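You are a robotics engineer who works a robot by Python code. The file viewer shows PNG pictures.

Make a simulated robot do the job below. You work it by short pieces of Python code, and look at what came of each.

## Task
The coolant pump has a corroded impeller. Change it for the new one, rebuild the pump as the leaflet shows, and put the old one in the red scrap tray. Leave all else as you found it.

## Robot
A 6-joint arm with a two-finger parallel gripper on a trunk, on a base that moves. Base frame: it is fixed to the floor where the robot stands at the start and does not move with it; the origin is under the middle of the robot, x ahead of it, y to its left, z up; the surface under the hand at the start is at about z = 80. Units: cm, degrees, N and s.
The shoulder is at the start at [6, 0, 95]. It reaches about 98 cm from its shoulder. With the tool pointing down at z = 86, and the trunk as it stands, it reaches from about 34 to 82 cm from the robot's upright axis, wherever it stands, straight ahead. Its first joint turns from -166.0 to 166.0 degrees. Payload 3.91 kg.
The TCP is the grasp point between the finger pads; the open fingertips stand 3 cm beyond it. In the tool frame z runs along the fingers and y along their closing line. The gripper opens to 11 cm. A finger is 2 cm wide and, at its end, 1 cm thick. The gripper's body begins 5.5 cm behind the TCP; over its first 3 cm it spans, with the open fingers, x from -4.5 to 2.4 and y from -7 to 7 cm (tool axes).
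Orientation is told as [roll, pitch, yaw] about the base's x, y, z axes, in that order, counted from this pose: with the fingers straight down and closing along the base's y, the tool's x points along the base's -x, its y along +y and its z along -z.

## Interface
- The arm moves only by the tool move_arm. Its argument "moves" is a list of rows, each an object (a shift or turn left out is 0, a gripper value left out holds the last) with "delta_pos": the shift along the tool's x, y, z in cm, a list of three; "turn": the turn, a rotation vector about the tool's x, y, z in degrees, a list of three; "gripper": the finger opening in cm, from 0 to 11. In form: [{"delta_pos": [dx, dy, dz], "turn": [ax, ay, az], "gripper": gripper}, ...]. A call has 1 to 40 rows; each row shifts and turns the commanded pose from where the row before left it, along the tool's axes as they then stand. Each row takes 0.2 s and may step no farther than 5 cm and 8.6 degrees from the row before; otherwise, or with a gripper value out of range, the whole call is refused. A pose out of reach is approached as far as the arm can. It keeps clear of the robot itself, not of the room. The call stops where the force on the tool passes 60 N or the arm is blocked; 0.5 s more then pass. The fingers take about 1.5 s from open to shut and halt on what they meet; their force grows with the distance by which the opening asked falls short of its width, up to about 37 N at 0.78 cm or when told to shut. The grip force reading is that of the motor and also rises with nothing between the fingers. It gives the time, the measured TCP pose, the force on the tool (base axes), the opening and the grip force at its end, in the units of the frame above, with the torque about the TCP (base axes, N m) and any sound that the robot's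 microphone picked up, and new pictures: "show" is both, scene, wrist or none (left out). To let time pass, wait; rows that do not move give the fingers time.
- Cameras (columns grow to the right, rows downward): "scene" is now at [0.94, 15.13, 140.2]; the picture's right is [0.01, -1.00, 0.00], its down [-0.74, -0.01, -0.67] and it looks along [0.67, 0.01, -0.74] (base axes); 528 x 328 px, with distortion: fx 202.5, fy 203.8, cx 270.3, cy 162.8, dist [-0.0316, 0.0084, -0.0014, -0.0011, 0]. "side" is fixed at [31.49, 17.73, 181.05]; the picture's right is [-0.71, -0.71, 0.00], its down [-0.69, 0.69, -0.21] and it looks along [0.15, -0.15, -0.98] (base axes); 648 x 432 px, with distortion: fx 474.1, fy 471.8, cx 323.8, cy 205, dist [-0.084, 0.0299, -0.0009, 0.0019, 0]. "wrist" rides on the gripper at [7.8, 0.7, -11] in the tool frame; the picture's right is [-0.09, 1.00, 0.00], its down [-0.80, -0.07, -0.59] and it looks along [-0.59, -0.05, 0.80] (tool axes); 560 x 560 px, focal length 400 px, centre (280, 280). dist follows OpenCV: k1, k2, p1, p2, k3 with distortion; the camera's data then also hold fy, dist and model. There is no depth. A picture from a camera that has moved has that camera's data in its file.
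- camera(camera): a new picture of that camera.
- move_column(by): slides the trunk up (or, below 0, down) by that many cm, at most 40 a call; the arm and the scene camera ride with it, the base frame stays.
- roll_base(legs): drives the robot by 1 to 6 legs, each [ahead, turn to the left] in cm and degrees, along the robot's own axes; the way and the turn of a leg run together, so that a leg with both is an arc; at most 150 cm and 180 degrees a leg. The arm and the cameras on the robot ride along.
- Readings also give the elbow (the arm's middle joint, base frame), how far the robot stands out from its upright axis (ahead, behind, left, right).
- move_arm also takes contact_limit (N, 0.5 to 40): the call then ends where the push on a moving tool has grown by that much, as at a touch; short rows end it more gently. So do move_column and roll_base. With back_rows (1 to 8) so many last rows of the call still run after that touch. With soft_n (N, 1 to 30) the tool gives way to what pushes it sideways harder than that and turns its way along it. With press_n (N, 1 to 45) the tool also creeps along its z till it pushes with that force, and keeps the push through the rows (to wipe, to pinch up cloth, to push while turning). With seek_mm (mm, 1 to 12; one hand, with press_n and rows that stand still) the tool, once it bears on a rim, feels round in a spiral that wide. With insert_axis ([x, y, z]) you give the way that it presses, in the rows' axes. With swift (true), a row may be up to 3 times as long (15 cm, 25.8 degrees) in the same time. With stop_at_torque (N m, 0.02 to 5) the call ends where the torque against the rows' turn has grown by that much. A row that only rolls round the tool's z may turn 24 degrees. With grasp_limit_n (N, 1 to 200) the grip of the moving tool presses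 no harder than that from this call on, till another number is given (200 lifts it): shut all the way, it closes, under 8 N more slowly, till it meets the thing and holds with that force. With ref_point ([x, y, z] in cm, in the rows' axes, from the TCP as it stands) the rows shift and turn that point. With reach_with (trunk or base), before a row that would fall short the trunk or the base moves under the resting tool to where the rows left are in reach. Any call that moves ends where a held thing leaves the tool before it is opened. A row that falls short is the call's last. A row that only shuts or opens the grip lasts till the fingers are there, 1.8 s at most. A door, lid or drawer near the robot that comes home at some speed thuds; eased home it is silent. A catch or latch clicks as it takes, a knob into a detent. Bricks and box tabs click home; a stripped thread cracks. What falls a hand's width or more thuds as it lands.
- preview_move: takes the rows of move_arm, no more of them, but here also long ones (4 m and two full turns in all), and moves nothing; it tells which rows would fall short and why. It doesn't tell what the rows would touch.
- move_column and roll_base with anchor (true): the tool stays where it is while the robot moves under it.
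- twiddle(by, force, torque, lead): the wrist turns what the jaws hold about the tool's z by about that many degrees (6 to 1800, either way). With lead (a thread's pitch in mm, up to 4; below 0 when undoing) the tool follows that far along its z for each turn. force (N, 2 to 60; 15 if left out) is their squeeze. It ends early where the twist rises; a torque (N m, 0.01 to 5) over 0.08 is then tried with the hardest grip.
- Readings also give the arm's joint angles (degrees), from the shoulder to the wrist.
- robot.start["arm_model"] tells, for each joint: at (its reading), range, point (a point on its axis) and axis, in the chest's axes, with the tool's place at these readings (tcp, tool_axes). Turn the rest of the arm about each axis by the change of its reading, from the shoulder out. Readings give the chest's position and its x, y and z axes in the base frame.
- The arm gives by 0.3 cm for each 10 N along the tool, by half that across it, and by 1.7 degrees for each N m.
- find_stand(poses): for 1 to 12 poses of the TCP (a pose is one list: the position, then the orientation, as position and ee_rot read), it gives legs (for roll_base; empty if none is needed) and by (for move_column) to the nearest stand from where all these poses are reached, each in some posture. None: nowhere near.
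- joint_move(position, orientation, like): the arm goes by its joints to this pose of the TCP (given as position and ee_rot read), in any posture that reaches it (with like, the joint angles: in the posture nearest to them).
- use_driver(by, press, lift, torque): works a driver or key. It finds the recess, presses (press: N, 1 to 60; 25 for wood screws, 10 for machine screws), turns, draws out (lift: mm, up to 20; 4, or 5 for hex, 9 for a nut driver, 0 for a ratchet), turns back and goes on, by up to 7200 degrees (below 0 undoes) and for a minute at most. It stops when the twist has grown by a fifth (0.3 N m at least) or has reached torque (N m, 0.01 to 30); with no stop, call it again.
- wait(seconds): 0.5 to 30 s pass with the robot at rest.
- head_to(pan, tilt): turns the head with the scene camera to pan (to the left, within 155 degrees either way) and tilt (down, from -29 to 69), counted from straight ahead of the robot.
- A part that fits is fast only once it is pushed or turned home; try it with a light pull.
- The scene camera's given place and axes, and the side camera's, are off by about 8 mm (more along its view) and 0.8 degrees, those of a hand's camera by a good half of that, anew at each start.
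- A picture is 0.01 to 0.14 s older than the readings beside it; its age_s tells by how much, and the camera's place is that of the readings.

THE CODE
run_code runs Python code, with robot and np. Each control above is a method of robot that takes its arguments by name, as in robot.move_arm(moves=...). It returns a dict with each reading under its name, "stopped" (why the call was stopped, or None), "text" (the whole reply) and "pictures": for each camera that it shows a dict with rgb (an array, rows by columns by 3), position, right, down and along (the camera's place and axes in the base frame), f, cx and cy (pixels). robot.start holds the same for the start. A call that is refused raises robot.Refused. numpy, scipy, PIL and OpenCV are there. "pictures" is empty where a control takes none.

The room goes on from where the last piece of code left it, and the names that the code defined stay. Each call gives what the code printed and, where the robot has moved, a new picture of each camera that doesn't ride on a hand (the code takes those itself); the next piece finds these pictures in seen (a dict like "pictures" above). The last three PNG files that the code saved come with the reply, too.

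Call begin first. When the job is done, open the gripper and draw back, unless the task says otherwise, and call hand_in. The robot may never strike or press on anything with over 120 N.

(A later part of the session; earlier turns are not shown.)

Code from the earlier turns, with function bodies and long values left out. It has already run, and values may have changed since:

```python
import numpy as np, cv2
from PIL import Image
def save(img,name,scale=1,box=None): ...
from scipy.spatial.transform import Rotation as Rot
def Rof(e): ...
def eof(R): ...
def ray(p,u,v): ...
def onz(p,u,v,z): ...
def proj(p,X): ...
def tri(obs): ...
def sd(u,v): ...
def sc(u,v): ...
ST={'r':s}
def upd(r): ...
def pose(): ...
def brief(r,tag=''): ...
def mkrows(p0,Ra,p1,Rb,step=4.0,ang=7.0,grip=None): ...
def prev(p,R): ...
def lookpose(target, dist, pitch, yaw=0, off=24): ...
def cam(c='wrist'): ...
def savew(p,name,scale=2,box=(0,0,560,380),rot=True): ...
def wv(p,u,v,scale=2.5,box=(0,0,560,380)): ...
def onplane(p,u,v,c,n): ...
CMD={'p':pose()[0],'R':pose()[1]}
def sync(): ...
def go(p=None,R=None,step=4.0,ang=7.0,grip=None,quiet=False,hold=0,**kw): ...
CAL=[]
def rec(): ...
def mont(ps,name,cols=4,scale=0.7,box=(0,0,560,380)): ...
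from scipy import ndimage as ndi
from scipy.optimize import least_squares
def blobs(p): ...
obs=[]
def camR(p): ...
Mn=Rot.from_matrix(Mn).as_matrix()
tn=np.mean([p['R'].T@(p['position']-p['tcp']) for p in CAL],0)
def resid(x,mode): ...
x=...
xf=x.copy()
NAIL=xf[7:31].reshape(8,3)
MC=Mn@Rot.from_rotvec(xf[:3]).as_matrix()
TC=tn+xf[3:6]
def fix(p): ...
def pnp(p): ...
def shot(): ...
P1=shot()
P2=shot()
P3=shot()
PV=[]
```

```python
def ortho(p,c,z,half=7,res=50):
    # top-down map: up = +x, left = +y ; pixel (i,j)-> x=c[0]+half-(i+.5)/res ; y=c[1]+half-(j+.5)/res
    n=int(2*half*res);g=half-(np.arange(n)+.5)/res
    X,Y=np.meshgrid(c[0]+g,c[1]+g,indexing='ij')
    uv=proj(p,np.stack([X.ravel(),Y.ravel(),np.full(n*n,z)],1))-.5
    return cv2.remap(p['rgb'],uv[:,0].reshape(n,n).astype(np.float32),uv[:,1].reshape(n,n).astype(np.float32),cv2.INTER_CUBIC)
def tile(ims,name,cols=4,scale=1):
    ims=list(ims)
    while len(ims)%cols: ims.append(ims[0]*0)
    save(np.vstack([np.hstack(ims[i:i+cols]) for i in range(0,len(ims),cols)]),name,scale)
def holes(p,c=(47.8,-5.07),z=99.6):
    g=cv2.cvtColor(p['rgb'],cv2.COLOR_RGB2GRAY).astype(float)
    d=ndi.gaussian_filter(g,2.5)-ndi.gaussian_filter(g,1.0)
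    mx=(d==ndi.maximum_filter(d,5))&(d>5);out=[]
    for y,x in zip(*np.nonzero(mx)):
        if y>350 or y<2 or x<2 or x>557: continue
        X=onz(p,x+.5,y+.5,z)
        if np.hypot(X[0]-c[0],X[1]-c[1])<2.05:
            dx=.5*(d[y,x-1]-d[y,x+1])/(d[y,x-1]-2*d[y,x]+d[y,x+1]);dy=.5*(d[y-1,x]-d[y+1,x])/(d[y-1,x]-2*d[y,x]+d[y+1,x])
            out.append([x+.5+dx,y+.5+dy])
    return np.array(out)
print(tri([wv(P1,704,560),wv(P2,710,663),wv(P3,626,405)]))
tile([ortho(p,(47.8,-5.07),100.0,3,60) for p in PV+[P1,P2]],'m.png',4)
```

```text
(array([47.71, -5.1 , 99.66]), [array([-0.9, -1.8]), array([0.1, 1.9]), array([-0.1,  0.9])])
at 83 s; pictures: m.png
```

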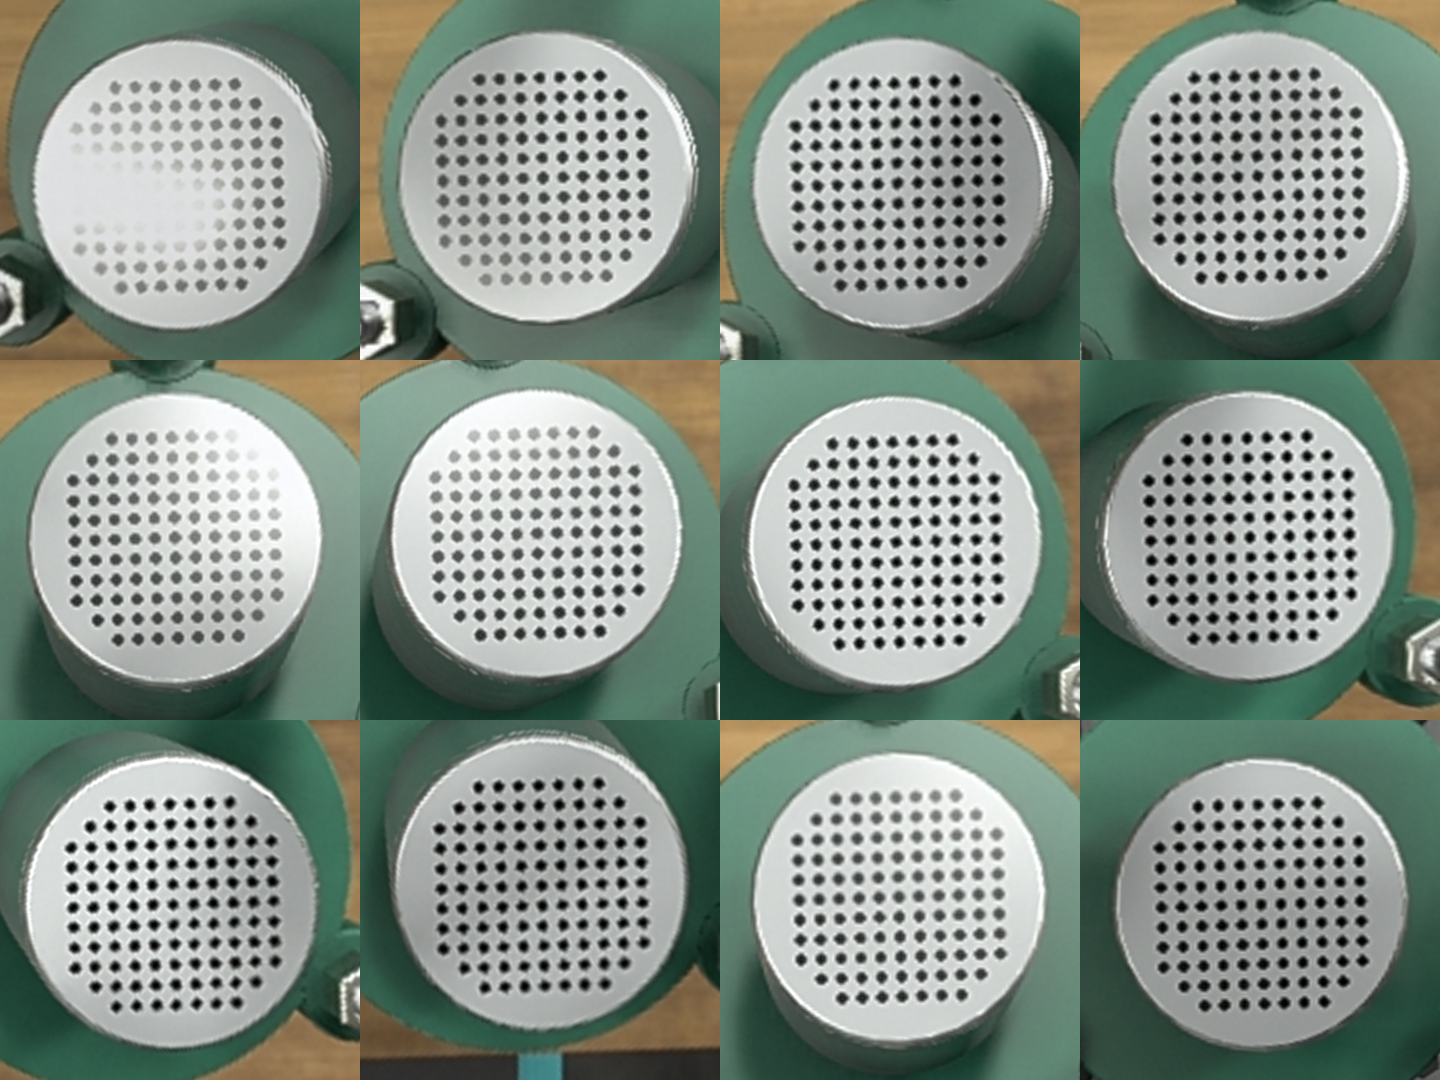

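```python
GI=np.array([(i,j) for i in range(-5,6) for j in range(-5,6) if i*i+j*j<=34])
def rz(a): return Rot.from_euler('z',a,degrees=True).as_matrix()
def grid(c,pitch,a): return np.c_[GI*pitch,np.zeros(len(GI))]@rz(a).T+c
GV=PV+[P1,P2,P3];gobs=[]
for p in GV:
    h=holes(p,z=100.0);H=np.array([onz(p,*u,100.0) for u in h])[:,:2]
    best=None
    for dx in np.arange(-.3,.31,.04):
        for dy in np.arange(-.3,.31,.04):
            G=grid(np.array([47.78+dx,-5.0+dy,100]),0.335,1.9)[:,:2];D=np.linalg.norm(G[:,None]-H[None],axis=2)
            sc_=np.minimum(D.min(1),0.15).sum()
            if best is None or sc_<best[0]:best=(sc_,D,dx,dy)
    D=best[1];ok=D.min(1)<0.08;gobs.append((np.nonzero(ok)[0],h[D.argmin(1)][ok]));print(ok.sum(),len(h),round(best[2],2),round(best[3],2),end=' | ')
VIEWS=[fix(p) for p in CAL]+GV
nob=[(np.array([o[1] for o in obs if o[0]==k]),np.array([o[2:] for o in obs if o[0]==k])) for k in range(len(CAL))]
def res2(x):
    M=Mn@Rot.from_rotvec(x[:3]).as_matrix();t=tn+x[3:6];N=x[6:30].reshape(8,3);G=grid(x[30:33],x[33],x[34]);out=[]
    bias=x[35:38];rb=x[38:41]
    for k,p in enumerate(VIEWS):
        d=x[41+6*k:47+6*k];R=Rot.from_rotvec(d[:3]).as_matrix()@p['Rt'];P=p['P']+d[3:]
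        if k<len(CAL): X=N[nob[k][0]];uv=nob[k][1]
        else: X=G[gobs[k-len(CAL)][0]];uv=gobs[k-len(CAL)][1]
        c=(X-P-R@t)@(R@M);out.append((399.6*c[:,:2]/c[:,2:]+280-uv).ravel()/0.15)
        out.append(d[:3]/np.radians(0.1));out.append(d[3:]/0.07);out.append((P-p['tcp'])/0.06)
        out.append(Rot.from_matrix(R@p['R'].T).as_rotvec()/np.radians(0.1))
        if k>=len(CAL) and k<len(CAL)+10:
            out.append((P-p['cp']-bias)/0.03);out.append((Rot.from_matrix(R@p['cR'].T).as_rotvec()-rb)/np.radians([0.07,0.07,0.2]))
    return np.concatenate(out)
x0=np.r_[xf[:6],NAIL.ravel(),47.78,-5,100,0.335,1.9,np.zeros(6+6*len(VIEWS))]
so=least_squares(res2,x0,loss='soft_l1',x_scale='jac');x=so.x
cov=np.linalg.pinv(so.jac.T@so.jac);sg=np.sqrt(np.diag(cov))
print();print('rot',np.degrees(x[:3]),np.degrees(sg[:3]),'t',tn+x[3:6],sg[3:6]);print('grid',x[30:35],x[33],sg[30:33],'bias',x[35:38],np.degrees(x[38:41]));print(x[6:30].reshape(8,3))
for k in range(len(CAL),len(VIEWS)):
    p=VIEWS[k];d=x[41+6*k:47+6*k];print(p['P']+d[3:]-p['cp'],p['tcp']-p['cp'],p['P']-p['cp'],np.degrees(Rot.from_matrix(Rot.from_rotvec(d[:3]).as_matrix()@p['Rt']@p['cR'].T).as_rotvec()))
```

```text
88 88 -0.1 -0.06 | 109 109 0.06 -0.14 | 98 109 0.3 -0.02 | 109 109 0.1 -0.02 | 109 109 0.06 0.02 | 109 109 0.14 -0.02 | 109 109 -0.02 -0.02 | 107 107 0.06 0.1 | 107 107 -0.06 0.06 | 104 104 0.26 -0.1 | 109 109 0.06 -0.06 | 109 109 -0.06 -0.1 | 98 107 0.26 -0.18 | 
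rot [ 0.58 -0.2  -0.05] [0.03 0.22 0.29] t [  7.95   0.61 -11.18] [0.05 0.05 0.2 ]
grid [47.75 -5.03 99.9   0.33  1.56] 0.3300337870256931 [0.03 0.02 0.15] bias [ 0.06 -0.04 -0.  ] [-0.03 -0.27 -0.17]
[[ 61.54 -37.22  80.94]
 [ 61.92 -51.09  80.96]
 [ 57.58 -37.33  80.94]
 [ 57.97 -51.2   80.95]
 [ 51.84 -37.47  80.94]
 [ 52.03 -44.41  80.95]
 [ 50.45 -37.51  80.94]
 [ 50.65 -44.45  80.94]]
[0.07 0.04 0.  ] [-0.06 -0.03  0.07] [0.04 0.02 0.03] [-0.01 -0.28 -0.14]
[ 0.1  -0.08 -0.03] [-0.1   0.07  0.  ] [ 0.19 -0.19  0.02] [-0.14 -0.27 -0.13]
[-0.28 -0.05  0.  ] [-0.15  0.11  0.04] [ 0.02 -0.07  0.09] [ 0.04 -0.27  0.11]
[ 0.08 -0.02 -0.  ] [-0.11  0.12  0.03] [ 0.19 -0.02  0.02] [-0.1  -0.27 -0.27]
[-0.01 -0.04  0.07] [-0.08 -0.09  0.  ] [ 0.07 -0.    0.12] [ 0.04 -0.3  -0.32]
[ 0.05 -0.04 -0.04] [-0.09 -0.04 -0.08] [ 0.24 -0.03 -0.08] [-0.08 -0.26 -0.14]
[ 0.08 -0.07 -0.  ] [-0.05 -0.09 -0.04] [ 0.12 -0.03  0.04] [ 0.05 -0.3  -0.25]
[ 0.04 -0.06 -0.05] [-0.1  -0.08 -0.09] [ 0.15  0.03 -0.12] [-0.07 -0.31 -0.15]
[ 0.1  -0.02  0.02] [ 0.   -0.05 -0.06] [0.12 0.07 0.07] [-0.15 -0.22 -0.25]
[ 0.05 -0.05  0.01] [-0.01  0.06  0.  ] [ 0.38 -0.12  0.08] [ 0.17 -0.26 -0.09]
[ 0.09  0.09 -0.07] [ 0.02  0.   -0.17] [ 0.23  0.09 -0.07] [-0.09  0.03 -0.16]
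[-0.    0.01 -0.03] [-0.02  0.11 -0.04] [-0.01 -0.02 -0.06] [-0.04 -0.19 -0.23]
[-0.3  -0.01 -0.  ] [ 0.04 -0.04  0.  ] [-0.01 -0.13 -0.03] [0.12 0.01 0.02]
at 83 s; pictures: none, as the robot has not moved
```

```python
gobs=[]
for p in GV:
    h=holes(p,z=99.9);H=np.array([onz(p,*u,99.9) for u in h])[:,:2]
    c=(H.max(0)+H.min(0))/2
    G=grid(np.r_[c,99.9],0.333,1.7)[:,:2];D=np.linalg.norm(G[:,None]-H[None],axis=2)
    ok=D.min(1)<0.1;gobs.append((np.nonzero(ok)[0],h[D.argmin(1)][ok]));print(ok.sum(),len(h),end=' | ')
so=least_squares(res2,x0,loss='soft_l1',x_scale='jac');x=so.x
cov=np.linalg.pinv(so.jac.T@so.jac);sg=np.sqrt(np.diag(cov))
print();print('rot',np.degrees(x[:3]),np.degrees(sg[:3]),'t',tn+x[3:6],sg[3:6]);print('grid',x[30:35],x[33],sg[30:33],'bias',x[35:38],np.degrees(x[38:41]));print(x[6:30].reshape(8,3))
def toolcam(M,t): return dict(position=t,right=M[:,0],down=M[:,1],along=M[:,2],f=399.6,cx=280,cy=280)
M2=Mn@Rot.from_rotvec(x[:3]).as_matrix();T2=tn+x[3:6]
for M,t in ((MC,TC),(M2,T2)):
    tc=toolcam(M,t);print([onz(*wv(tc,*a),3.0) for a in [(333,441),(347,338),(1043,385),(1013,290)]])
im=P1['rgb']
a=np.array(Image.fromarray(im).crop((410,190,480,280)).resize((700,900),Image.BICUBIC));b=np.array(Image.fromarray(im).crop((100,210,170,300)).resize((700,900),Image.BICUBIC))
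save(np.clip(np.hstack([b,a])*1.6,0,255),'f.png')
```

```text
87 87 | 109 109 | 108 108 | 107 107 | 107 107 | 106 106 | 109 109 | 108 108 | 107 107 | 105 105 | 109 109 | 109 109 | 109 109 | 
rot [ 0.58 -0.24  0.01] [0.03 0.21 0.27] t [  7.97   0.61 -11.14] [0.05 0.05 0.2 ]
grid [47.7  -5.03 99.82  0.33  1.48] 0.33084763004347495 [0.02 0.02 0.14] bias [ 0.02 -0.04 -0.  ] [-0.03 -0.27 -0.17]
[[ 61.55 -37.22  80.88]
 [ 61.92 -51.11  80.89]
 [ 57.59 -37.32  80.87]
 [ 57.96 -51.21  80.88]
 [ 51.84 -37.46  80.87]
 [ 52.02 -44.41  80.88]
 [ 50.45 -37.5   80.87]
 [ 50.63 -44.44  80.87]]
[array([0.83, 5.66, 3.  ]), array([-1.05,  5.67,  3.  ]), array([ 0.78, -5.69,  3.  ]), array([-1.07, -5.69,  3.  ])]
[array([0.88, 5.57, 3.  ]), array([-0.96,  5.57,  3.  ]), array([ 0.9 , -5.56,  3.  ]), array([-0.92, -5.58,  3.  ])]
at 83 s; pictures: f.png
```

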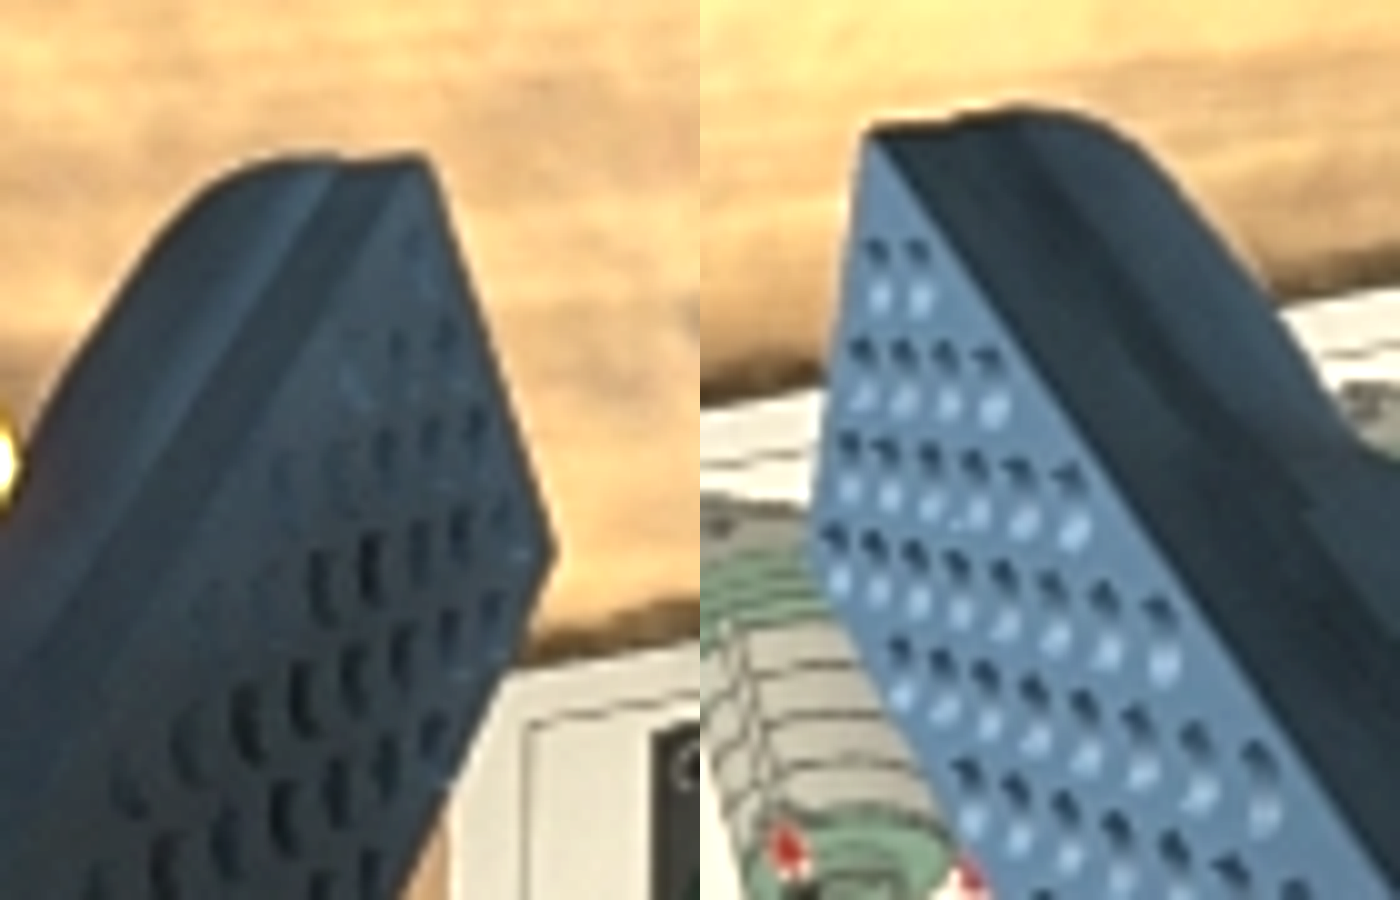

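```python
MC,TC=M2,T2;xb=x.copy();NAIL=xb[6:30].reshape(8,3)
def mkview(p,P,R):
    q=dict(p);C=R@MC;q['position']=P+R@TC;q['right'],q['down'],q['along']=C.T;q['P']=P;q['Rt']=R;return q
def rec():
    p=cam();p['cp'],p['cR']=CMD['p'].copy(),CMD['R'].copy();p['j']=ST['r']['joint angles'];p['op']=ST['r']['opening'];return p
def shot():
    p=rec();R=camR(p)@Mn.T;P=p['position']-R@tn
    Rm=Rot.from_matrix([R,p['R']]).mean().as_matrix()
    q=mkview(p,0.45*P+0.55*p['tcp'],Rm);return q
GR=[]
for k in range(len(CAL),len(VIEWS)):
    p=VIEWS[k];d=xb[41+6*k:47+6*k];GR.append(mkview(p,p['P']+d[3:],Rot.from_rotvec(d[:3]).as_matrix()@p['Rt']))
C0=np.array([47.70,-5.03])
def studs(R=5.2,a0=1.5): return [C0+R*np.array([np.cos(np.radians(a0+k*120)),np.sin(np.radians(a0+k*120))]) for k in range(3)]
S=studs();print(S)
def mark(im,half,res,circ=(),col=(255,0,0)):
    im=im.copy();n=im.shape[0];c=n/2-.5
    cv2.line(im,(int(c),0),(int(c),n),(0,255,255),1);cv2.line(im,(0,int(c)),(n,int(c)),(0,255,255),1)
    for r in circ: cv2.circle(im,(int(c*16),int(c*16)),int(r*res*16),col,1,cv2.LINE_AA,4)
    return im
tile([mark(ortho(GR[k],S[i],97.6,1.5,90),1.5,90,(0.65,0.75)) for i in range(3) for k in (1,4,7,9,11)],'m.png',5)
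tile([mark(ortho(GR[k],S[i],98.4,1.5,90),1.5,90,(0.3,0.4)) for i in range(3) for k in (1,4,7,9,11)],'m2.png',5)
```

```text
[array([52.9 , -4.89]), array([44.98, -0.6 ]), array([45.22, -9.6 ])]
at 83 s; pictures: m.png, m2.png
```

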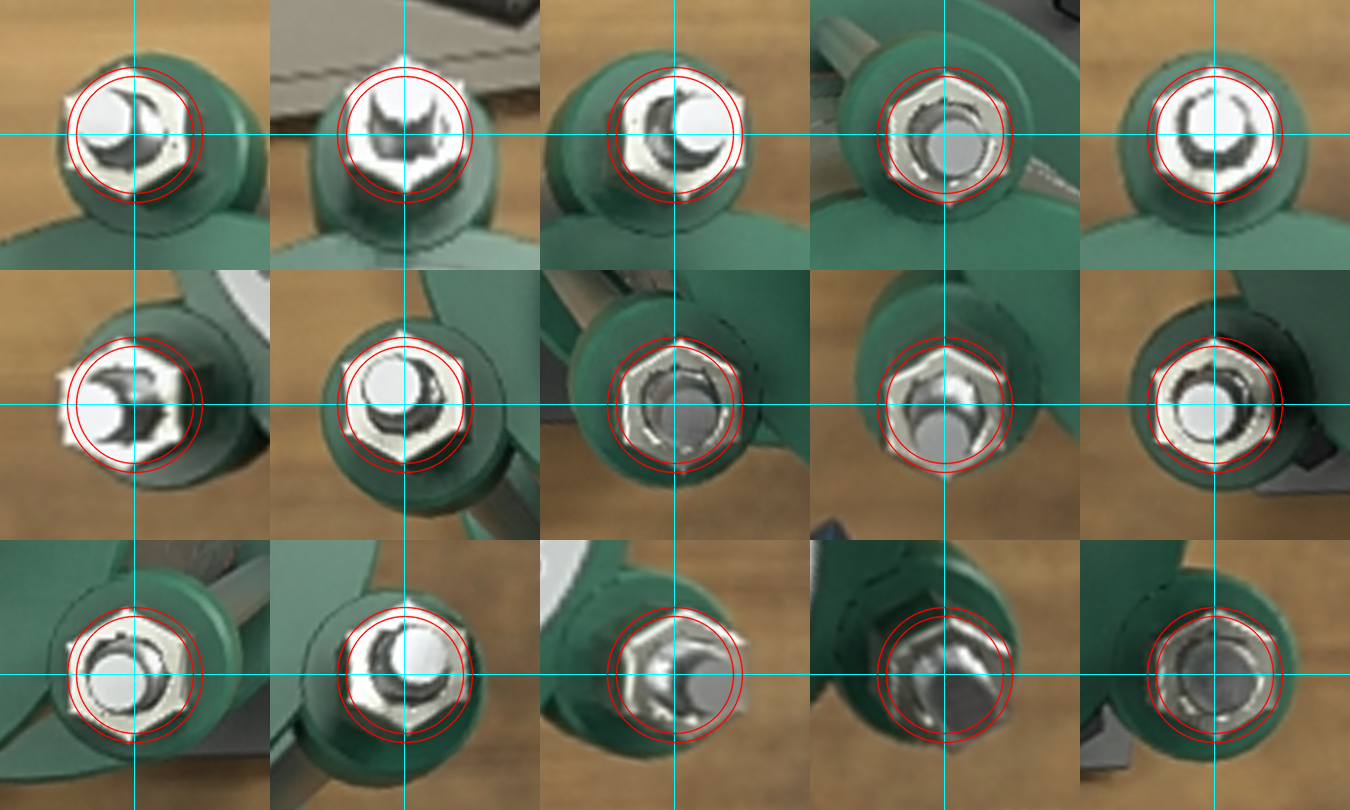

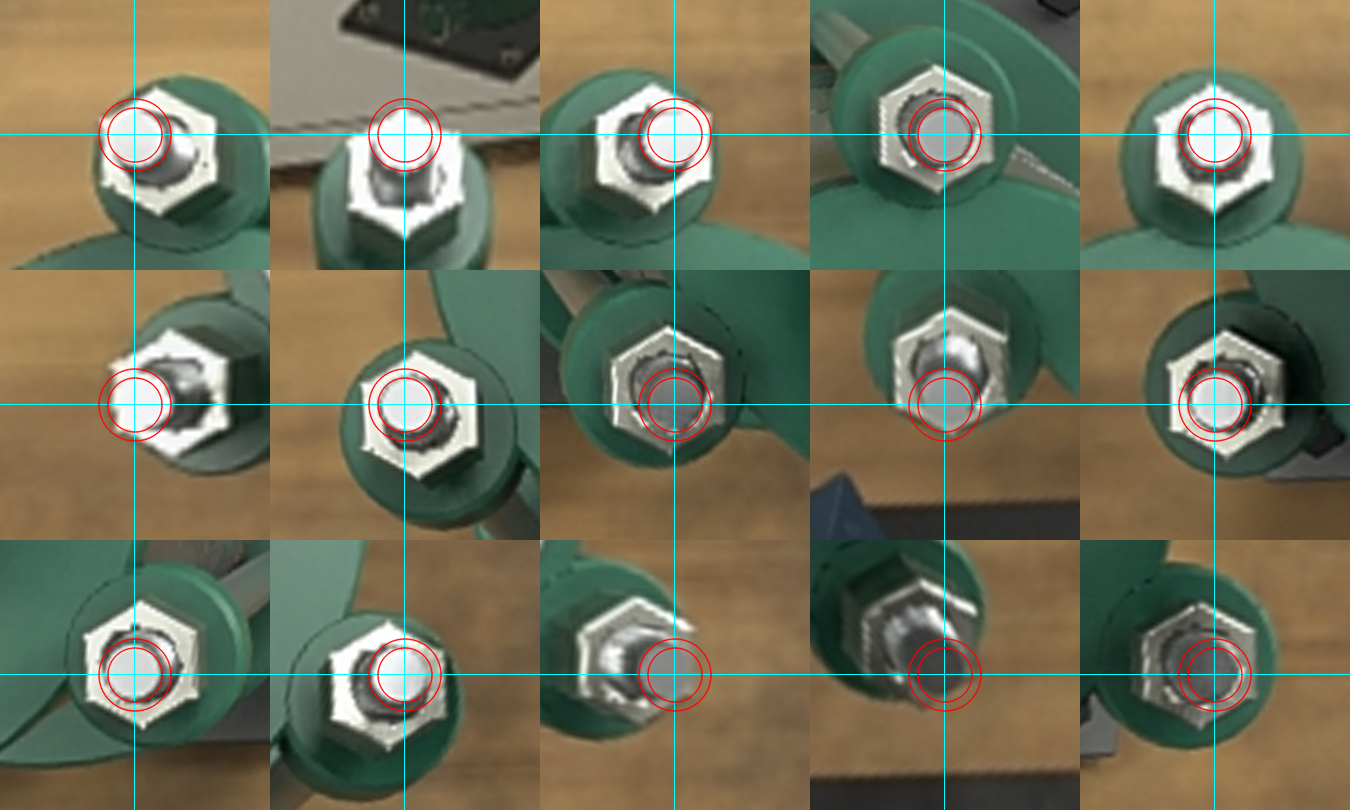

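```python
def brief(r,tag=''):
    print(tag,'t',r['clock'],'p',r['position'],'e',r['ee_rot'],'F',r.get('mean force',r['wrist_force']),'T',r['wrist_torque'],'op',r['opening'],'g',r['grip_force'],'stop',r['stopped'])
    known=('clock','position','ee_rot','wrist_force','wrist_torque','opening','grip_force','joint angles','elbow','trunk travel','robot x, y','stands out','chest ','head pan','mean force','joints allow')
    for l in r['text'].split('\n'):
        if not l.startswith(known): print('   >>',l)
def grip(w,lim=None,hold=2,quiet=False,**kw):
    if lim is not None: kw['grasp_limit_n']=lim
    r=upd(robot.move_arm(moves=[{'gripper':float(w)}]+[{}]*hold,**kw))
    if r['stopped']: sync()
    if not quiet or r['stopped']: brief(r,'grip')
    return r
CMD['R']=Rot.from_rotvec(np.radians([-0.03,-0.15,-0.17])).as_matrix()@CMD['R']
Y0=1.5
go([*C0,106],[0,0,-70],quiet=True,grip=7)
go([*C0,105],[0,0,Y0],hold=2)
tile([mark(ortho(GR[k],C0,97.0,6.5,40),6.5,40,(2.43,4.4,6.25)) for k in (1,4,7,9,11,12)],'m.png',3)
go([*C0,101.3],step=1,contact_limit=5,hold=2)
savew(shot(),'w.png',2)
```

```text
t 88.6 p [47.64, -5.01, 104.91] e [0.3, 0.1, 1.3] F [-0.02, -0.23, 0.04] T [-0.01, -0.03, 0.01] op 6.98 g 0.1 stop None
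 t 90.6 p [47.67, -5.05, 101.22] e [0.3, 0.2, 1.2] F [-0.26, -0.08, -0.39] T [0.0, 0.01, 0.01] op 6.98 g 0.0 stop None
at 91 s; pictures: scene, side, m.png, w.png
```

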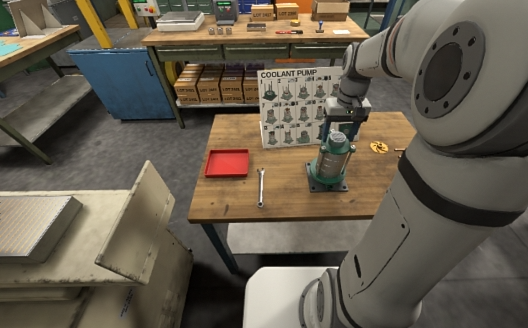

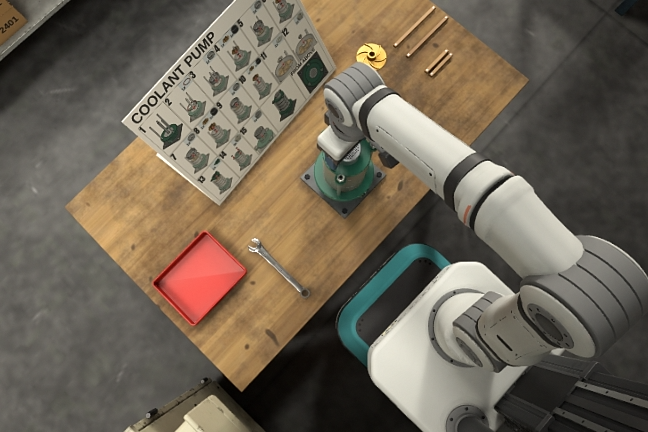

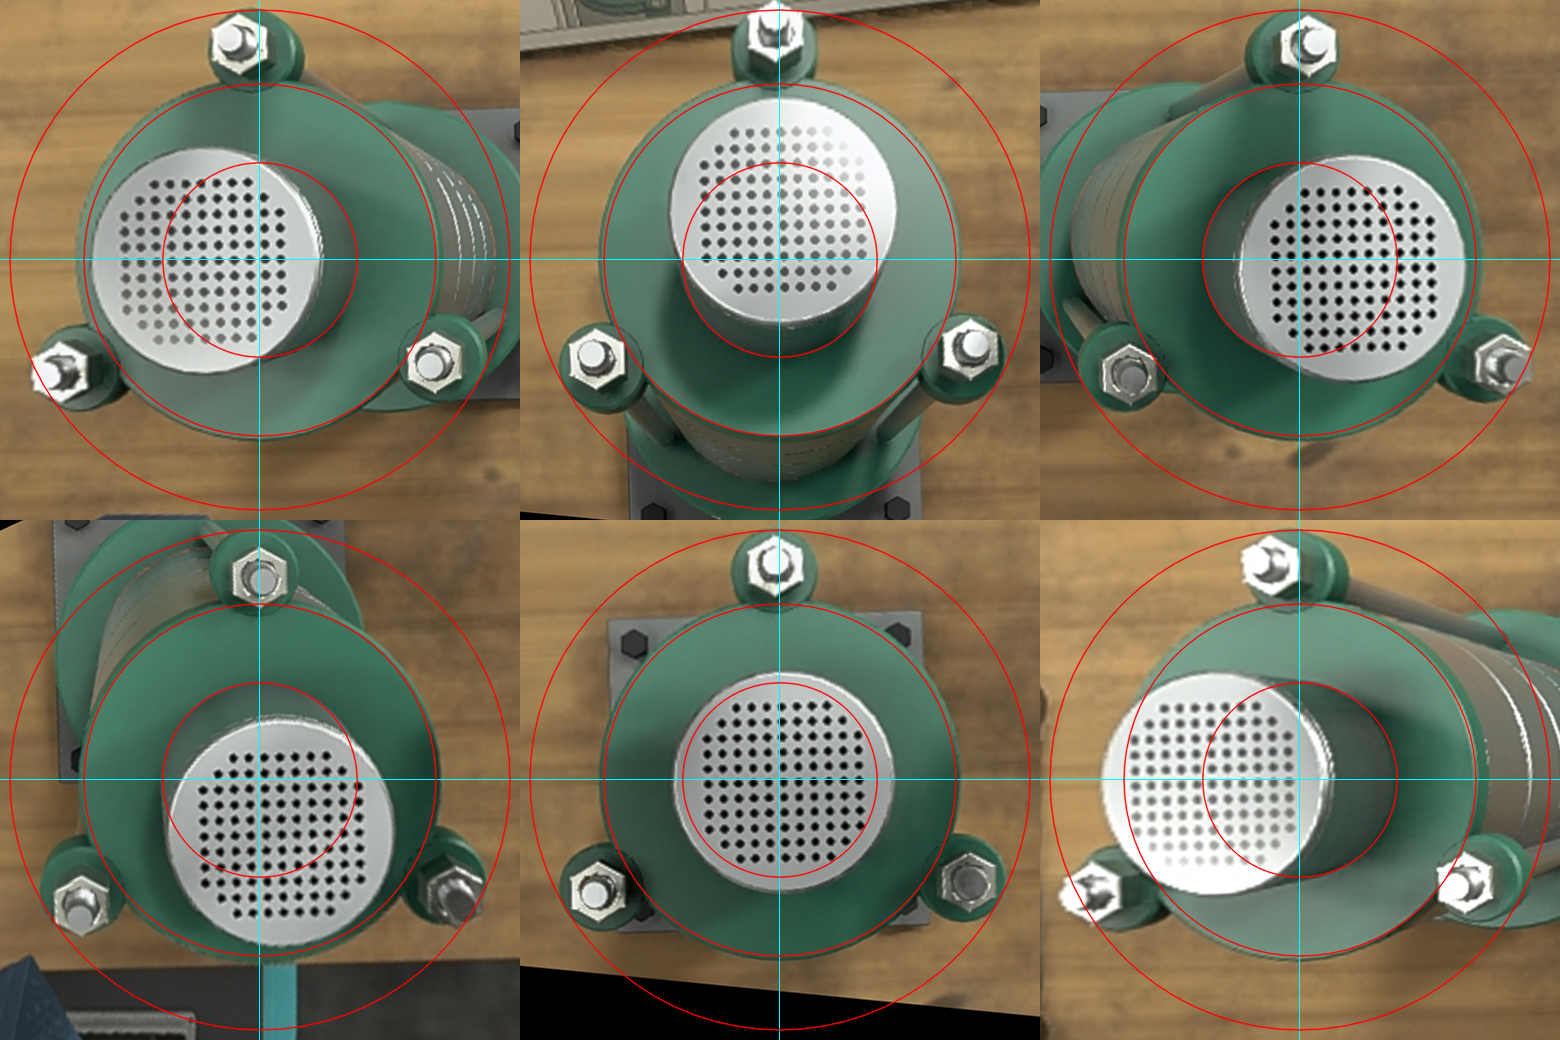

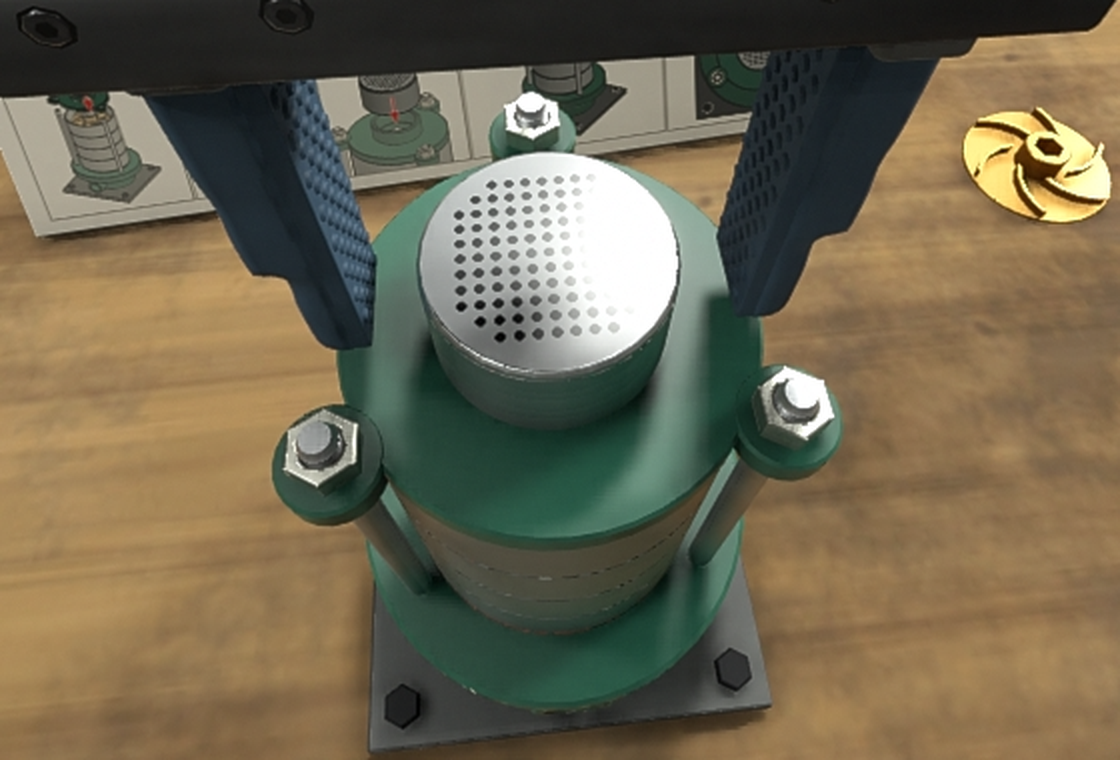

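```python
go([*C0,100.9],step=1,contact_limit=5,quiet=True)
grip(0,20,hold=3)
G_str=shot()
for dz in (0.2,0.5,1.0,2.0,3.0):
    r=go([*C0,100.9+dz],step=0.3,contact_limit=12,hold=3)
    if r['stopped']:break
savew(shot(),'w.png',2)
```

```text
grip t 93.4 p [47.59, -5.04, 100.91] e [0.1, -0.1, 1.7] F [-0.12, 0.11, 0.0] T [-0.03, 0.02, 0.01] op 4.95 g 18.0 stop None
   >> heard: pop
 t 94.4 p [47.66, -5.03, 100.99] e [0.1, 0.0, 1.7] F [-0.1, -0.2, -0.25] T [-0.01, -0.03, 0.01] op 4.95 g 17.3 stop None
 t 95.4 p [47.67, -5.07, 101.34] e [0.2, 0.0, 1.7] F [0.66, 2.02, -0.96] T [0.07, 0.0, 0.02] op 4.95 g 17.3 stop None
 t 96.6 p [47.66, -5.09, 101.87] e [0.1, 0.0, 1.7] F [-0.46, 0.33, -0.33] T [0.03, -0.02, 0.01] op 4.95 g 17.9 stop None
 t 98.2 p [47.63, -5.1, 102.78] e [0.1, 0.0, 1.7] F [-0.07, -0.08, -0.52] T [-0.01, 0.04, 0.02] op 4.95 g 17.1 stop None
 t 99.8 p [47.76, -5.02, 103.82] e [0.1, 0.0, 1.7] F [-0.09, -0.07, -0.55] T [0.02, 0.0, -0.04] op 4.95 g 16.9 stop None
at 100 s; pictures: scene, side, w.png
```

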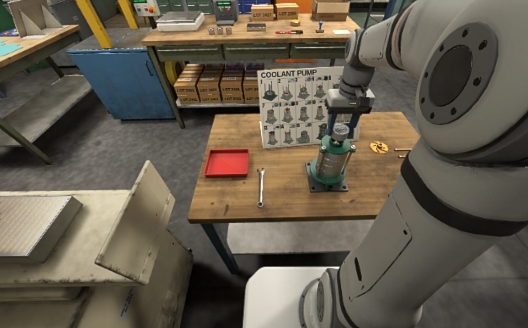

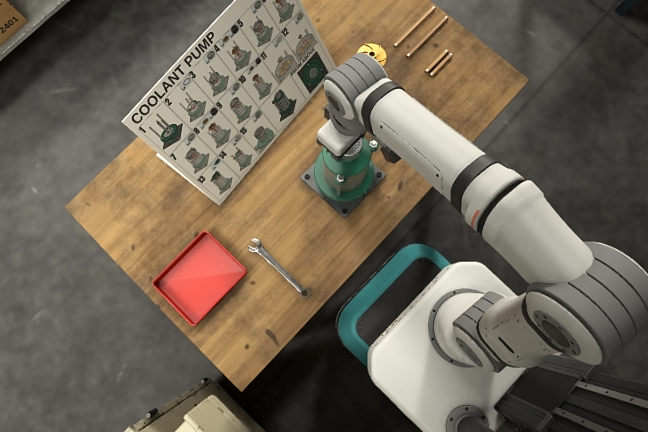

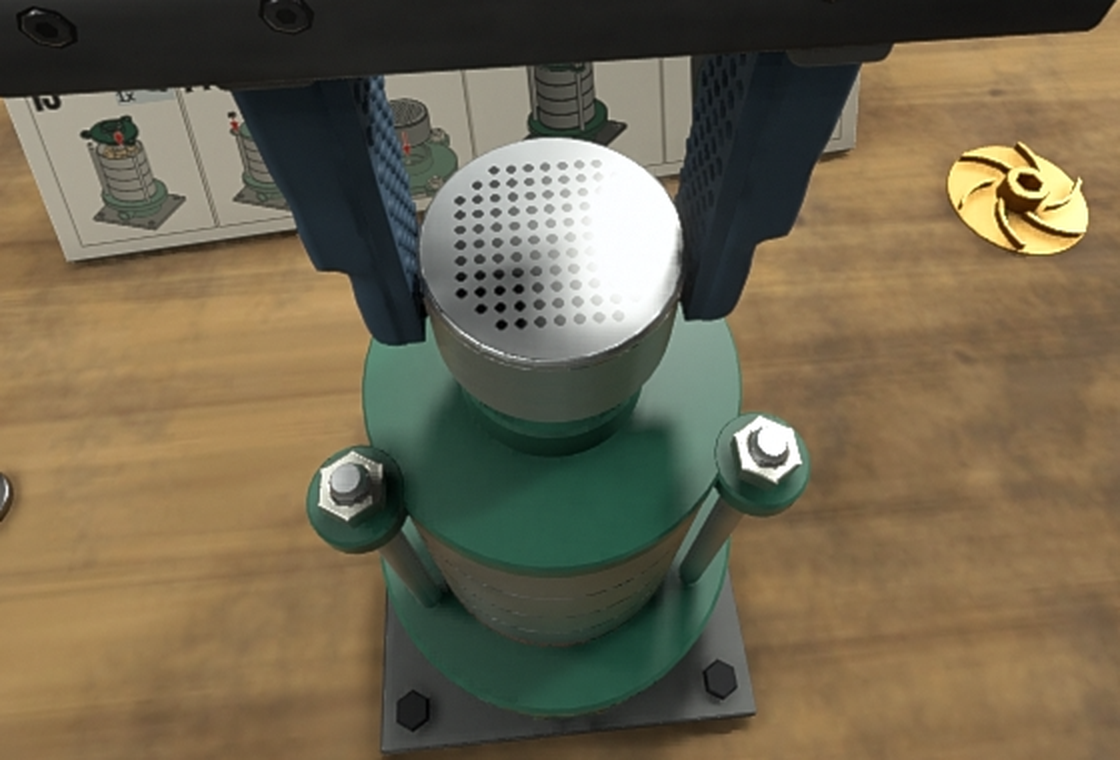

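```python
def touch(z,lim=3,step=0.15,xy=None,**kw):
    p=CMD['p'].copy();p[2]=z
    if xy is not None:p[:2]=xy
    R=CMD['R'].copy()
    r=go(p,step=step,contact_limit=lim,**kw)
    if r['stopped']:
        CMD['R']=R;CMD['p']=np.array([p[0],p[1],r['position'][2]])
    return r
go([*C0,107],quiet=True)
go([43,30,107],quiet=True)
go([43,30,85],hold=2)
r=touch(83.2)
r=robot.wait(seconds=0.5);upd(r);brief(r)
savew(shot(),'w.png',2)
```

```text
t 104.3 p [42.99, 29.95, 84.99] e [0.2, -0.1, 1.7] F [0.39, 0.09, -1.73] T [-0.01, 0.04, 0.02] op 4.95 g 17.5 stop None
 t 107.2 p [43.15, 30.02, 83.6] e [0.1, -0.1, 1.7] F [0.6, -0.8, 0.5] T [0.01, -0.01, -0.02] op 4.95 g 18.0 stop stopped in row 12: the force on the tool changed by as much as was asked; the commanded pose now lies on the row's line, as far along as the tool got
   >> stopped in row 12: the force on the tool changed by as much as was asked; the commanded pose now lies on the row's line, as far along as the tool got
 t 107.8 p [42.98, 29.97, 83.54] e [0.1, -0.1, 1.7] F [-0.28, -0.1, 0.9] T [-0.03, -0.03, 0.02] op 4.95 g 17.0 stop None
at 108 s; pictures: scene, side, w.png
```

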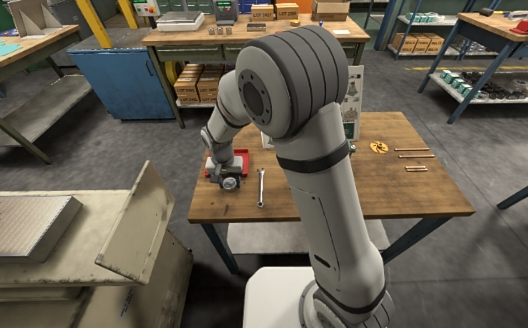

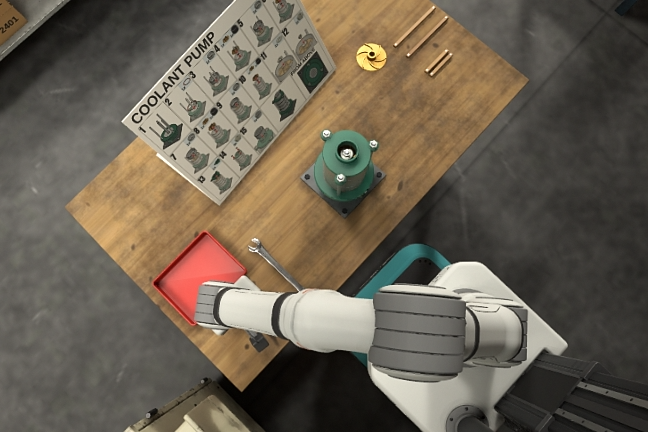

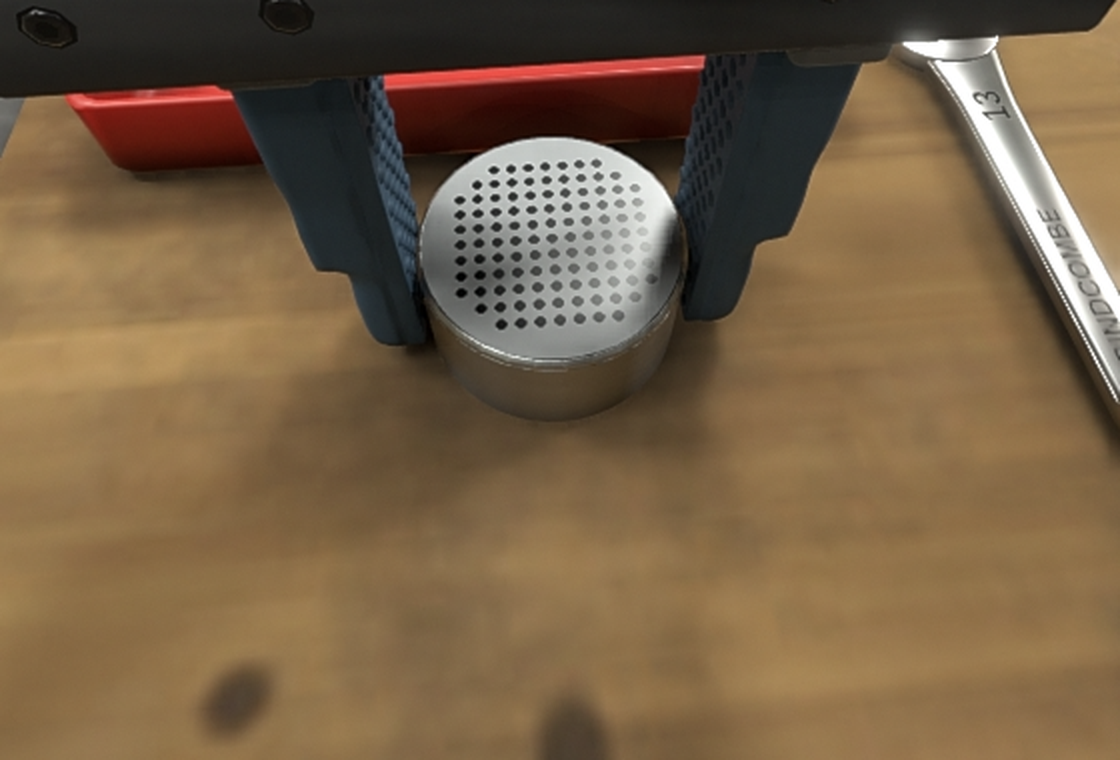

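```python
PARK={'strainer':(CMD['p'].copy(),CMD['R'].copy())}
grip(7,quiet=True);go([43,30,93],quiet=True)
go([46,18,95],[0,0,0],grip=11,hold=3,quiet=True);SP1=shot()
go([45,17,93],[0,0,-90],hold=3,quiet=True);SP2=shot()
tile([ortho(p,(45,17.5),80.3,11,30) for p in (SP1,SP2)],'m.png',2)
go([45,17,106],[0,0,-45],quiet=True,grip=3)
go([*S[0],104],[0,0,Y0],hold=3);p=shot();savew(p,'w.png',2)
```

```text
t 118.8 p [52.77, -5.12, 103.74] e [0.3, 0.1, 1.5] F [-0.11, -0.09, 0.27] T [0.03, 0.01, 0.0] op 2.98 g 0.1 stop None
at 119 s; pictures: scene, side, m.png, w.png
```

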